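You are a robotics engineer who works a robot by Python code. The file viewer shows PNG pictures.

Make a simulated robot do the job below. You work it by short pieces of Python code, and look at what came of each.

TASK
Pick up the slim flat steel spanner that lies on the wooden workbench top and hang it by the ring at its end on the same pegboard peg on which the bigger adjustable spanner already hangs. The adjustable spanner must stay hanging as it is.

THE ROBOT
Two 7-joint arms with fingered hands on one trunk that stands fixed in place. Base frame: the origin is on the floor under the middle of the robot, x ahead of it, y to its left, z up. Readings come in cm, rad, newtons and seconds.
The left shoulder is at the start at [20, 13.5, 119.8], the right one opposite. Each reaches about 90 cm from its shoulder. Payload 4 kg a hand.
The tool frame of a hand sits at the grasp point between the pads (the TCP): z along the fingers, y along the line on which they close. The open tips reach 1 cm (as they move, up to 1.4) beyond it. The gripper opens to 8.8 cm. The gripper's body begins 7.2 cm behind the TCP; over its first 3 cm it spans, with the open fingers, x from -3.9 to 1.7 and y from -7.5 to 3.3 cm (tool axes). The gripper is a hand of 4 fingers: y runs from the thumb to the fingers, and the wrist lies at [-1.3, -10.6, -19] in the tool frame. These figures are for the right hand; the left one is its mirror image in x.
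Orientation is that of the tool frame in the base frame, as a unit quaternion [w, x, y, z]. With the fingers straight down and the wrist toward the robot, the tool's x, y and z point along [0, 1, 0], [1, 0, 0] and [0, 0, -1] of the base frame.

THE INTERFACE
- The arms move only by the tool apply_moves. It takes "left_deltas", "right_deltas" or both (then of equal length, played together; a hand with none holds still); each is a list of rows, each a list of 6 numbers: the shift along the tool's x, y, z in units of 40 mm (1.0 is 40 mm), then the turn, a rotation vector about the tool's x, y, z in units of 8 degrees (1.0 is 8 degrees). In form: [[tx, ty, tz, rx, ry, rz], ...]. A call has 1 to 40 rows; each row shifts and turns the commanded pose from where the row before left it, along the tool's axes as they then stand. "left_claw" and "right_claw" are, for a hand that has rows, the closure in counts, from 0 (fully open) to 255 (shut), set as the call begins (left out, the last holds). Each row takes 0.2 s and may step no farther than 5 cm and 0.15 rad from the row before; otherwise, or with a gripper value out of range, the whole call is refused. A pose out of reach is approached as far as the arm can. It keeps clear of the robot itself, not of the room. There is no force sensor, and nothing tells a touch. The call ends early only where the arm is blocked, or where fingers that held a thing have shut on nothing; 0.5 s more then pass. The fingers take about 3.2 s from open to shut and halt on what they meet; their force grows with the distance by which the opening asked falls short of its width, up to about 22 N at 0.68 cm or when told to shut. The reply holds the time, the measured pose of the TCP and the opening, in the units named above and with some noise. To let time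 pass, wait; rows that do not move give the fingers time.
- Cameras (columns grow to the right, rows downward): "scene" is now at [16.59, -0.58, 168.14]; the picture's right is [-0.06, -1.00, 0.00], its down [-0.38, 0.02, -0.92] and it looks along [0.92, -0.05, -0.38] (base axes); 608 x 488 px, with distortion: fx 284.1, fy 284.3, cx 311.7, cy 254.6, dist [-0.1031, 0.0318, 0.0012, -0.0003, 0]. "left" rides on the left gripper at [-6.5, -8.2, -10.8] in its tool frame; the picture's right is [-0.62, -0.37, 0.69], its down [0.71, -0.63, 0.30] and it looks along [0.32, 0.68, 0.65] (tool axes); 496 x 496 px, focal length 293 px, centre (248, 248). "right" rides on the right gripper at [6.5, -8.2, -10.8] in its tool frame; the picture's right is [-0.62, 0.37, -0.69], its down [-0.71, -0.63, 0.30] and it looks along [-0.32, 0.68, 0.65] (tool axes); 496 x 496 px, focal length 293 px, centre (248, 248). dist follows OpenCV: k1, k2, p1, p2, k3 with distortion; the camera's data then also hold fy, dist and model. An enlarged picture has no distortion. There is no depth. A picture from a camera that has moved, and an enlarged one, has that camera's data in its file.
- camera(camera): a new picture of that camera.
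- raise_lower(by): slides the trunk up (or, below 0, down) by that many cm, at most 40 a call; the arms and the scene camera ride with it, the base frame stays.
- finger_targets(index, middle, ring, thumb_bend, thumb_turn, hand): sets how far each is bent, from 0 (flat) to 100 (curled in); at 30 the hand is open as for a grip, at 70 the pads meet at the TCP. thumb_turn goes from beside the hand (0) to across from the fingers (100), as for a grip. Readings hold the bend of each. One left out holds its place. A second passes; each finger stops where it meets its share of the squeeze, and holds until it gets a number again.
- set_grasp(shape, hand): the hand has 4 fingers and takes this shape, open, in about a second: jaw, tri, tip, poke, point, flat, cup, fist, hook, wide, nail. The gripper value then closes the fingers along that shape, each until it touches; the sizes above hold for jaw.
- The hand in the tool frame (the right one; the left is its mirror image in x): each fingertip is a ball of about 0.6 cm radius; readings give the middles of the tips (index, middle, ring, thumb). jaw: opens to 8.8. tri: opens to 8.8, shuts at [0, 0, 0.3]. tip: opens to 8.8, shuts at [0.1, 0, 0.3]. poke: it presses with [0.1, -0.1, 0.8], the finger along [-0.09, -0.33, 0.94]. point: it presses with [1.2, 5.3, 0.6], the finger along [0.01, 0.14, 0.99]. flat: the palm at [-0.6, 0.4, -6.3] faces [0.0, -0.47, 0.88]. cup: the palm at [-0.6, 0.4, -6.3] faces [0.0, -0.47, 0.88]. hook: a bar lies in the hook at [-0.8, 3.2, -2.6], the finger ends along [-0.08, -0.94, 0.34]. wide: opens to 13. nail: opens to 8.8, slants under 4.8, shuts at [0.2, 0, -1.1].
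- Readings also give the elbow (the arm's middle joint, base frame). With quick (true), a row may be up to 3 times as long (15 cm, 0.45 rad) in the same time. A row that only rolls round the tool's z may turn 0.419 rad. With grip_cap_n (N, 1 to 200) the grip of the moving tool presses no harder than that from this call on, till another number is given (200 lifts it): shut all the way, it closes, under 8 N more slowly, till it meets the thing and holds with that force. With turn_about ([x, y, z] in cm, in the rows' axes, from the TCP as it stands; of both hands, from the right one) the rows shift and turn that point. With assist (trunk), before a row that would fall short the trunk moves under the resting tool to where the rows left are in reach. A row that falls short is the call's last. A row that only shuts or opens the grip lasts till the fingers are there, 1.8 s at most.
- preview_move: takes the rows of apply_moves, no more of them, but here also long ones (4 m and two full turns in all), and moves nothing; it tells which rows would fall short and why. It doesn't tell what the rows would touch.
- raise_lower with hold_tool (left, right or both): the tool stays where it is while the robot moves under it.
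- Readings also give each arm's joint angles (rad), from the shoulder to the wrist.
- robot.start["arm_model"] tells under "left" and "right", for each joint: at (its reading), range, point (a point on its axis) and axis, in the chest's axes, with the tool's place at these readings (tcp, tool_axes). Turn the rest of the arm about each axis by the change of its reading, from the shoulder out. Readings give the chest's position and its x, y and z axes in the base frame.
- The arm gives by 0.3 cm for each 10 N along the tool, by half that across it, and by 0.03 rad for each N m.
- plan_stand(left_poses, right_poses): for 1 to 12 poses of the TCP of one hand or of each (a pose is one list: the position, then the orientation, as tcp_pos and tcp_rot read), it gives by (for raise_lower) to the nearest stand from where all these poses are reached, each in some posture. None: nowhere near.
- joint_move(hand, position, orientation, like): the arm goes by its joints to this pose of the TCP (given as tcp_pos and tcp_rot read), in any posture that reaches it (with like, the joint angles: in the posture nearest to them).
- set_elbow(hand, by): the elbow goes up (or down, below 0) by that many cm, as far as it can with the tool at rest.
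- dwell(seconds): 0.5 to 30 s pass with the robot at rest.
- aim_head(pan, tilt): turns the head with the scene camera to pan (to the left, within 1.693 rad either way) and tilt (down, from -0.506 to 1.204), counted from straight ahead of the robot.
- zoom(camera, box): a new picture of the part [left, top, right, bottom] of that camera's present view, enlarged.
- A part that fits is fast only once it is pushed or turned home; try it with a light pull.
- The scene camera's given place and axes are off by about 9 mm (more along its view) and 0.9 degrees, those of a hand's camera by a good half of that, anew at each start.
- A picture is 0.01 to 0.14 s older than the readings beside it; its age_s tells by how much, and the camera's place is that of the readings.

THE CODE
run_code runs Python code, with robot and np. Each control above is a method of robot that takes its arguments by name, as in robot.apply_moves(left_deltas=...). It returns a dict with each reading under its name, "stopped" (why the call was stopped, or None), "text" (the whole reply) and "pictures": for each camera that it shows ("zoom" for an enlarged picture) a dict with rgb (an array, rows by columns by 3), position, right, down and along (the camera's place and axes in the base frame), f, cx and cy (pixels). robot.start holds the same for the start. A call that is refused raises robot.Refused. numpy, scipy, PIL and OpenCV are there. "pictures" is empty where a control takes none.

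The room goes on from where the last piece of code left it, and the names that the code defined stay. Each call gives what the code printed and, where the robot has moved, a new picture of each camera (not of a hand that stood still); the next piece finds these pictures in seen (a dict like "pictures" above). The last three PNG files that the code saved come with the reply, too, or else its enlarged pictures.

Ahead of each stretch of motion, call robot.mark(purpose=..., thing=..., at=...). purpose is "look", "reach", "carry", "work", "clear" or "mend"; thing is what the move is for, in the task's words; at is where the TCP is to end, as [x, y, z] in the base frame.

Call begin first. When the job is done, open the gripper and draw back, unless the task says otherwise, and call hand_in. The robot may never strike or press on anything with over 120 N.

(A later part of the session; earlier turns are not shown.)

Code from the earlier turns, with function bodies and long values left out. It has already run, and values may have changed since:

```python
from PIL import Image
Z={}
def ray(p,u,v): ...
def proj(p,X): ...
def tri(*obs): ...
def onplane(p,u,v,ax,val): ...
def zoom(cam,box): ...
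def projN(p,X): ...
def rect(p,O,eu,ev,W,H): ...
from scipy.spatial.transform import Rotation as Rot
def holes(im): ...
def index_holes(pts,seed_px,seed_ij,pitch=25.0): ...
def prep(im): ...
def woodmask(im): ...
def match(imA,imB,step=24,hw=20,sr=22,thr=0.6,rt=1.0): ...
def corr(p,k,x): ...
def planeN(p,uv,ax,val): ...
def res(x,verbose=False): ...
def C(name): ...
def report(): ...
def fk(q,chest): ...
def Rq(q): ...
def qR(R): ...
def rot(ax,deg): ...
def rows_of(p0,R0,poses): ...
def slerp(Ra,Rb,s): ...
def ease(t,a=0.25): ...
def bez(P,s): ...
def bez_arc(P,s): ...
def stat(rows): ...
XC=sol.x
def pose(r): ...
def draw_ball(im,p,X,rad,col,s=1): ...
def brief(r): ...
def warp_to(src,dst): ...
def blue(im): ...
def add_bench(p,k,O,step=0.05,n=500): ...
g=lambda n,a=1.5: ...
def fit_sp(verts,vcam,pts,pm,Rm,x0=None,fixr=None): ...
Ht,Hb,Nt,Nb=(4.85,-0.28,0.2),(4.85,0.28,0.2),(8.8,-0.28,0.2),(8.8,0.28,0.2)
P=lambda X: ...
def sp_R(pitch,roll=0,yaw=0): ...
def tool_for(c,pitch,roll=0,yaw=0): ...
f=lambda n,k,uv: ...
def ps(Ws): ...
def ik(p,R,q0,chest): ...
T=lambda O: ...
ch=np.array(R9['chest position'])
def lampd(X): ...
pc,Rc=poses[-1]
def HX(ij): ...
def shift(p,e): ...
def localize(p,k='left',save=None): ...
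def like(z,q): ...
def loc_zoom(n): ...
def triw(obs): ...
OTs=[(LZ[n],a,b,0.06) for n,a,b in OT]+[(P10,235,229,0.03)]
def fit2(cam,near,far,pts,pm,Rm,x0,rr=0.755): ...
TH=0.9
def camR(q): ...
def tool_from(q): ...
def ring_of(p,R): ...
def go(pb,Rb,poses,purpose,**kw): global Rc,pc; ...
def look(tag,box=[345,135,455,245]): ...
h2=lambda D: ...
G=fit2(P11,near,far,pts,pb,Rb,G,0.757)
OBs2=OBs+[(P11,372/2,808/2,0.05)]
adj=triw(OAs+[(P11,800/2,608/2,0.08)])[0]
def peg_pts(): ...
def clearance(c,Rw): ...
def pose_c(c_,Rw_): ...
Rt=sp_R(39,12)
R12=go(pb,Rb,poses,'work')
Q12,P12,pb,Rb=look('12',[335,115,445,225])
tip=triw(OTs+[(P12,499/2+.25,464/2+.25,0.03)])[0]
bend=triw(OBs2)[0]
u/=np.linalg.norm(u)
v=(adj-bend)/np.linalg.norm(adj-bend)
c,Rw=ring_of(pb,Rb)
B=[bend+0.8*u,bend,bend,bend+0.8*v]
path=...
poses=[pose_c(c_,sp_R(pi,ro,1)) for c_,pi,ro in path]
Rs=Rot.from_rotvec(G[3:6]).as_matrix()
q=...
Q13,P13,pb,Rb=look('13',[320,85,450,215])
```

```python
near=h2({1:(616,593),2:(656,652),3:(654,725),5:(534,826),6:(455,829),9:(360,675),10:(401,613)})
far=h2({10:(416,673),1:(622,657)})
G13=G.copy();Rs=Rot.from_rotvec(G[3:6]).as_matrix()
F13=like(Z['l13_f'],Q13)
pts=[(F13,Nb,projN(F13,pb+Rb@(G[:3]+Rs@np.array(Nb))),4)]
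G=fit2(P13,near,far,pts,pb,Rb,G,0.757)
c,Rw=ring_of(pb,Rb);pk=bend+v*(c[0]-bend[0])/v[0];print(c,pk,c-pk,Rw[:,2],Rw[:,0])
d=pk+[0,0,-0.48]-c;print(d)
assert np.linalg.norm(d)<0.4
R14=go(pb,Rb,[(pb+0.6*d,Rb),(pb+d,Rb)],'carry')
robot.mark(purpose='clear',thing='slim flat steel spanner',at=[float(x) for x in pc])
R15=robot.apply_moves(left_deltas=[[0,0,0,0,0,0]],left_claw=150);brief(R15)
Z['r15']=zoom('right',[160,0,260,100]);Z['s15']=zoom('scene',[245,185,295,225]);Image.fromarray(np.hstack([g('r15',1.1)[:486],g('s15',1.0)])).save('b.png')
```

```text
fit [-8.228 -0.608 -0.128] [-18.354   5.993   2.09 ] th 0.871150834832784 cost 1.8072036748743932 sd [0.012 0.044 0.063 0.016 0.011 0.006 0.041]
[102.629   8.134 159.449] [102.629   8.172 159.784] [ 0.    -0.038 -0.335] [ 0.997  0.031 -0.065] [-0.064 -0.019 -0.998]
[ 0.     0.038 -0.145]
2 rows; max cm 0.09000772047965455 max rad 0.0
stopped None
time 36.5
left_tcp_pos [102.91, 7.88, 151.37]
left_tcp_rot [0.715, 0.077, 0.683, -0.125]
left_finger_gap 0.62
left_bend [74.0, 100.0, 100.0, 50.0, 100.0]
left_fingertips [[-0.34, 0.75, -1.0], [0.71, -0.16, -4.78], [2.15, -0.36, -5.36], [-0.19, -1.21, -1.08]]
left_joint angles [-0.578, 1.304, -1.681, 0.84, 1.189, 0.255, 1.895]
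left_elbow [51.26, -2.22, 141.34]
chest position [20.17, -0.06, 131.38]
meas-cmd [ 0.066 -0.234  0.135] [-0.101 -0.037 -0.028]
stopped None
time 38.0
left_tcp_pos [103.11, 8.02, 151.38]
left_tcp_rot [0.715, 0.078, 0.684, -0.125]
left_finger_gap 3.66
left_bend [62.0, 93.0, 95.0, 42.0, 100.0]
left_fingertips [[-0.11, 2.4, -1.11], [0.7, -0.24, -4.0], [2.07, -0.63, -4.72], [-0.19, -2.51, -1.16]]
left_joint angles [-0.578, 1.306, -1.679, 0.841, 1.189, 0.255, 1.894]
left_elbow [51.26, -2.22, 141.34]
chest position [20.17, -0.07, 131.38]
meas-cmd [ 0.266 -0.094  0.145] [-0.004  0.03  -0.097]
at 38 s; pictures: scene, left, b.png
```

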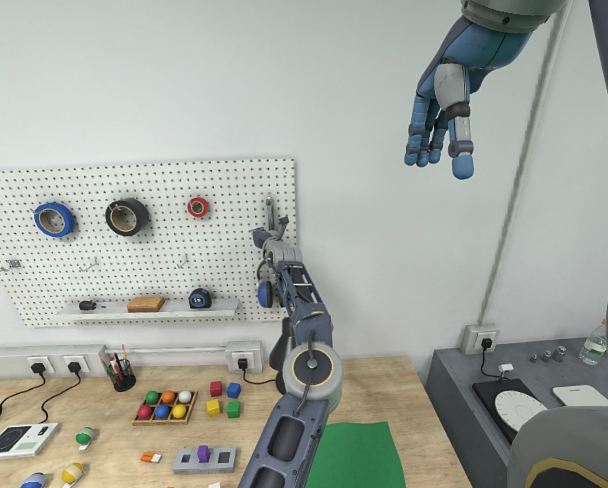

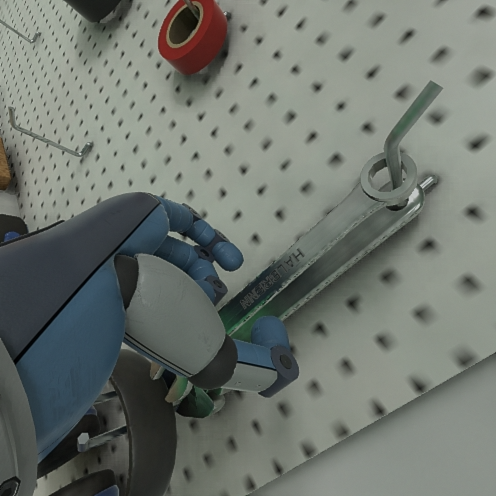

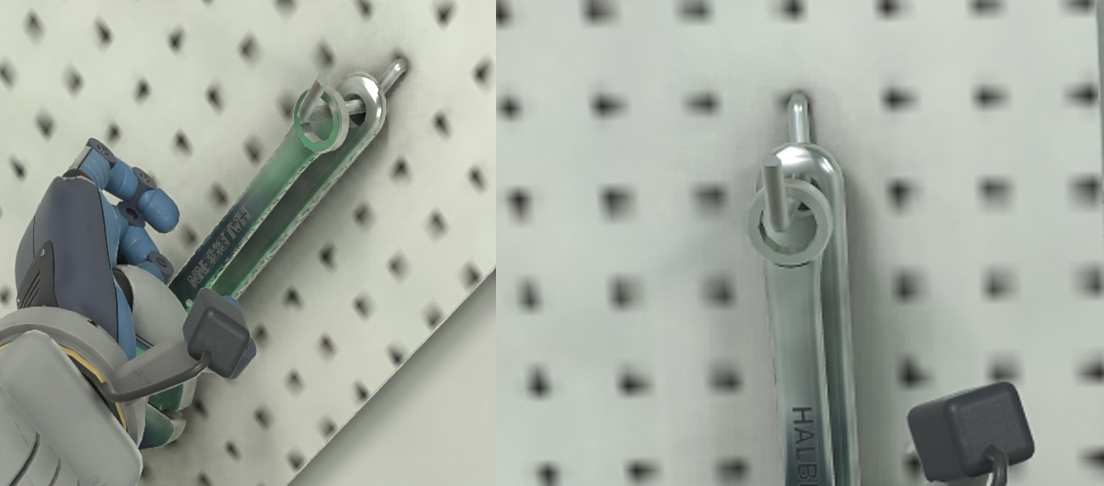

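```python
pe=np.array([84.,16.,154.]);Re=rot([0,1,0],25)@Rc
N=14
poses=[(bez_arc([pc,pc+[-10,0,0.5],pe],ease((i+1)/N,0.35)),slerp(Rc,Re,ease((i+1)/N,0.35))) for i in range(N)]
q=np.array(R15['left_joint angles']);mins=[]
for p,R in poses:
    q,e=ik(p,R,q,ch);J=fk(q,ch)[2];mins.append(min(lampd(J[3]+(J[5]-J[3])*t) for t in np.linspace(0,1,8)));print(q,J[3],round(mins[-1],1))
assert min(mins)>=mins[0]-0.5
R16=go(pc,Rc,poses,'clear',left_claw=0)
Z['r16']=zoom('right',[150,0,260,110]);Z['s16']=zoom('scene',[130,310,350,486])
Lc=corr(robot.camera(camera='left')['pictures']['left'],'left',XC);uv=projN(Lc,np.array([103,8.2,151.]));print(uv)
x_,y_=np.clip(uv-110,0,276);Z['l16']=zoom('left',[x_,y_,x_+220,y_+220])
```

```text
[-0.588  1.295 -1.654  0.866  1.194  0.243  1.859] [ 50.885  -2.671 141.526] 12.9
[-0.618  1.261 -1.602  0.918  1.2    0.225  1.779] [ 50.139  -3.398 142.533] 13.6
[-0.661  1.201 -1.524  0.997  1.202  0.196  1.665] [ 48.894  -4.287 144.305] 14.5
[-0.709  1.117 -1.436  1.092  1.19   0.163  1.54 ] [ 47.181  -4.986 146.798] 16.0
[-0.758  1.017 -1.36   1.197  1.163  0.137  1.426] [ 45.1    -5.262 149.713] 17.4
[-0.803  0.926 -1.321  1.292  1.131  0.132  1.342] [ 43.027  -5.161 152.345] 19.1
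[-0.844  0.852 -1.316  1.371  1.1    0.148  1.285] [ 41.156  -4.881 154.454] 20.9
[-0.883  0.791 -1.334  1.437  1.067  0.18   1.244] [ 39.479  -4.508 156.158] 22.9
[-0.919  0.739 -1.367  1.489  1.033  0.222  1.214] [ 37.99   -4.06  157.562] 24.9
[-0.948  0.697 -1.404  1.527  0.998  0.268  1.192] [ 36.787  -3.581 158.654] 26.9
[-0.967  0.668 -1.435  1.55   0.971  0.308  1.177] [ 35.956  -3.161 159.4  ] 28.4
[-0.979  0.649 -1.458  1.563  0.95   0.337  1.167] [ 35.419  -2.836 159.887] 29.5
[-0.986  0.638 -1.472  1.569  0.938  0.356  1.161] [ 35.119  -2.63  160.162] 30.2
[-0.988  0.634 -1.476  1.571  0.934  0.362  1.159] [ 35.023  -2.56  160.252] 30.4
14 rows; max cm 2.318819911497105 max rad 0.04794860582401986
stopped None
time 41.1
left_tcp_pos [84.0, 15.73, 153.91]
left_tcp_rot [0.551, 0.05, 0.821, -0.138]
left_finger_gap 7.66
left_bend [31.0, 93.0, 95.0, 33.0, 98.0]
left_fingertips [[0.0, 5.0, 0.14], [0.7, -0.24, -4.0], [2.07, -0.63, -4.72], [0.07, -4.96, 0.07]]
left_joint angles [-1.002, 0.661, -1.517, 1.573, 1.002, 0.382, 1.117]
left_elbow [35.14, -3.12, 159.65]
chest position [20.14, -0.06, 131.32]
meas-cmd [-0.   -0.27 -0.09] [ 0.069 -0.18  -0.106]
[450.223 326.281]
at 43 s; pictures: scene, left, 135_zoom.png, 136_zoom.png, 138_zoom.png
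```

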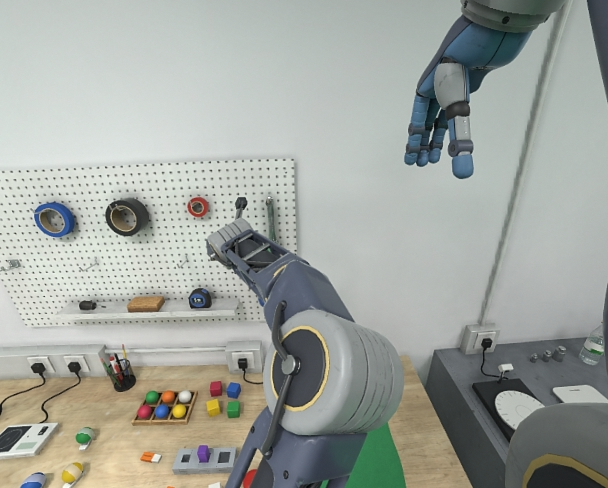

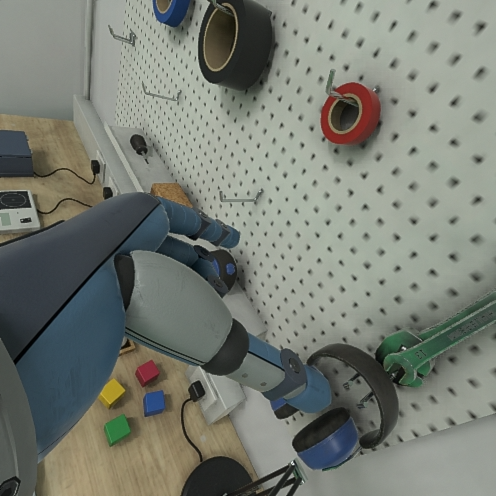

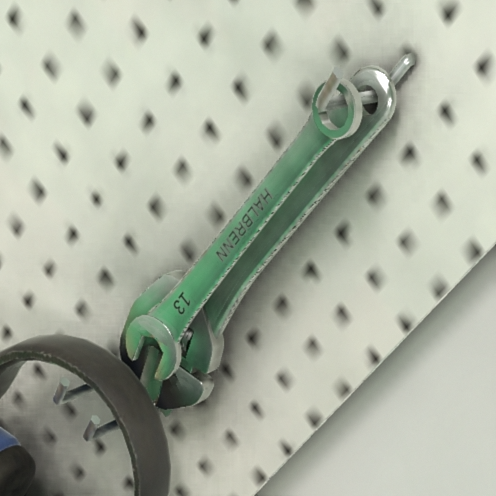

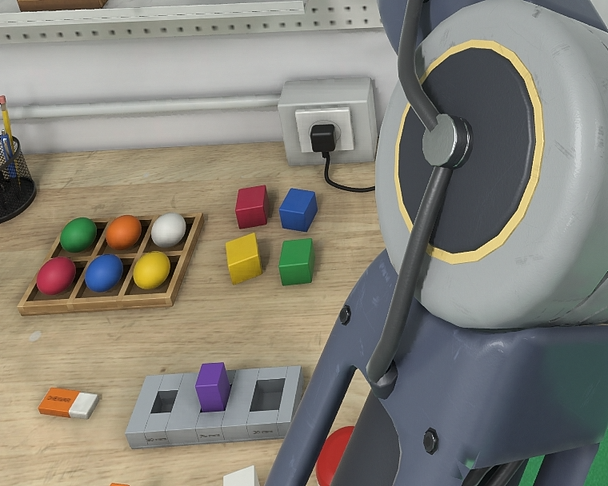

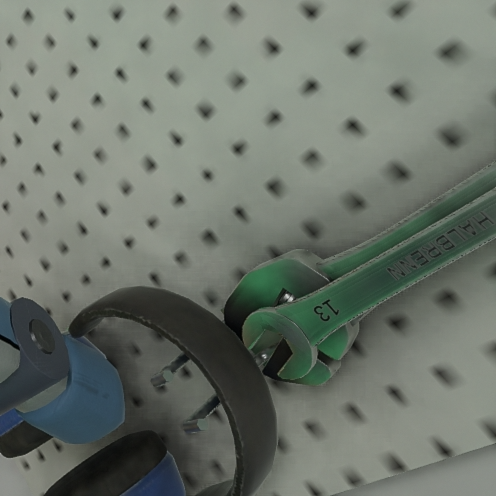

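```python
r=robot.dwell(seconds=3);print(r['time'],r['left_finger_gap'])
Z['r17']=zoom('right',[150,0,260,110]);Z['r17p']=zoom('right',[208,0,256,48]);Z['s17p']=zoom('scene',[250,185,288,215])
Image.fromarray(np.hstack([g('r10',1),g('r16',1),g('r17',1)])).save('a.png')
Image.fromarray(np.hstack([g('r9_peg',1)[:486],g('r17p',1)[:486],g('s17p',1)])).save('b.png')
Image.fromarray(robot.camera(camera='right')['pictures']['right']['rgb']).save('c.png')
```

```text
47.7 7.66
at 50 s; pictures: scene, a.png, b.png, c.png
```

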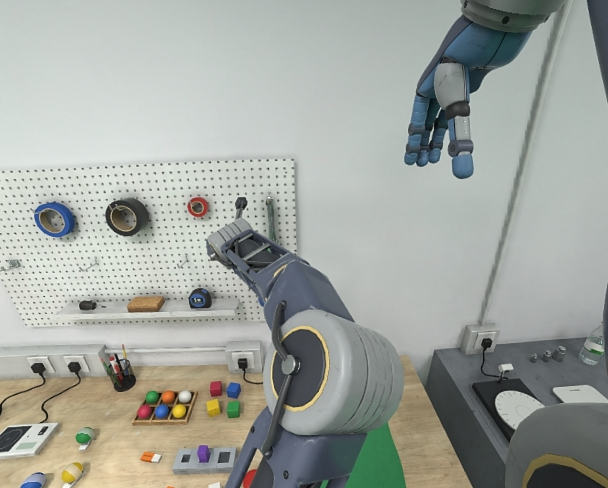

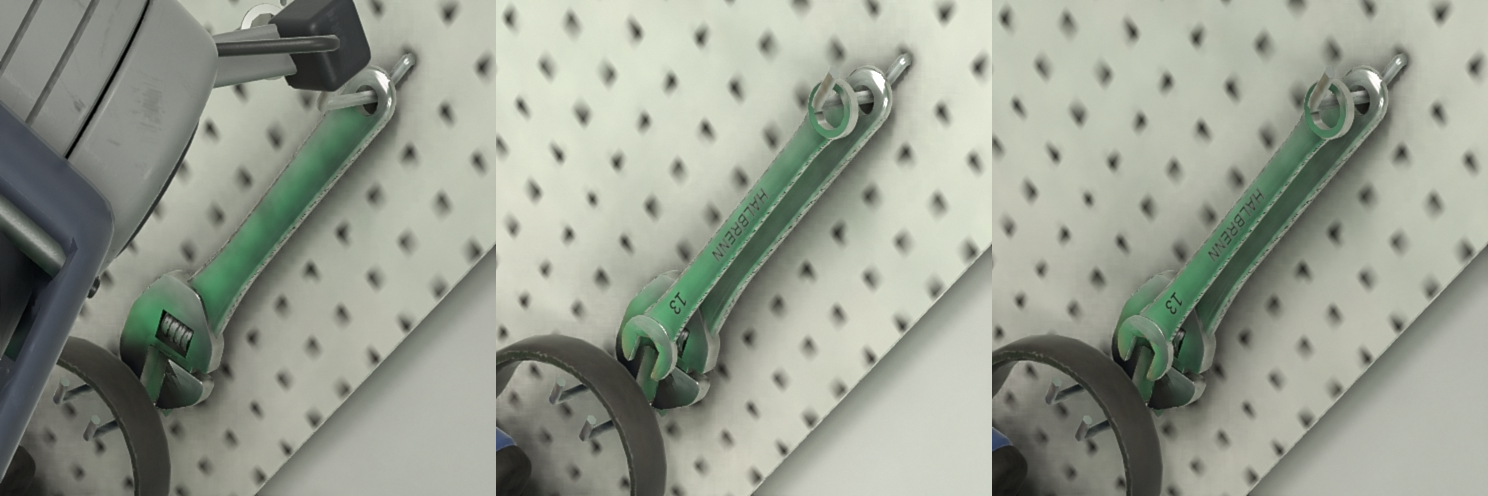

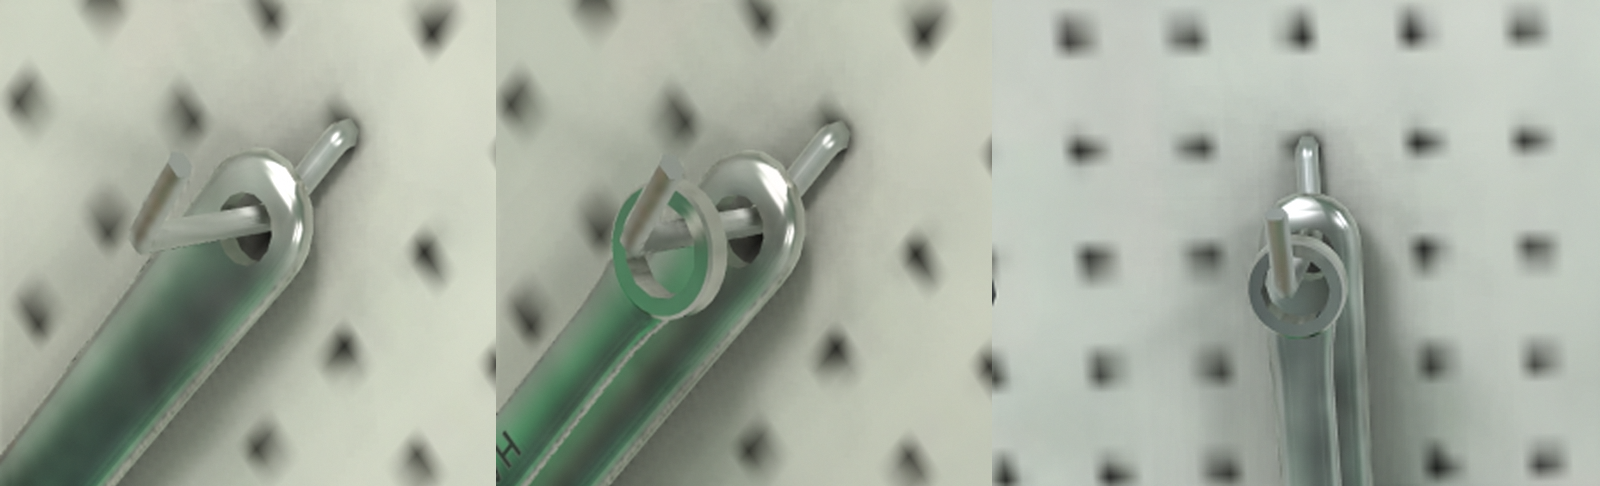

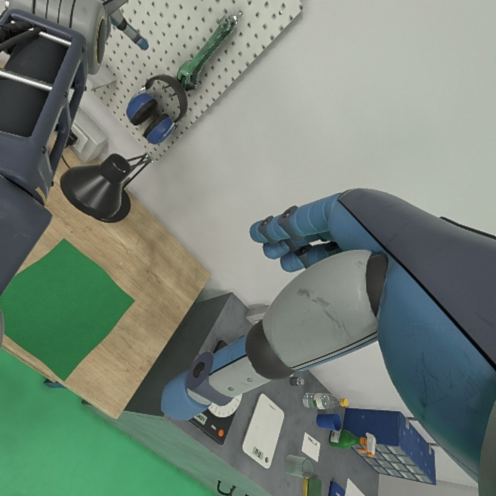

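Request:
hand_in()

```text
Handed in.
```

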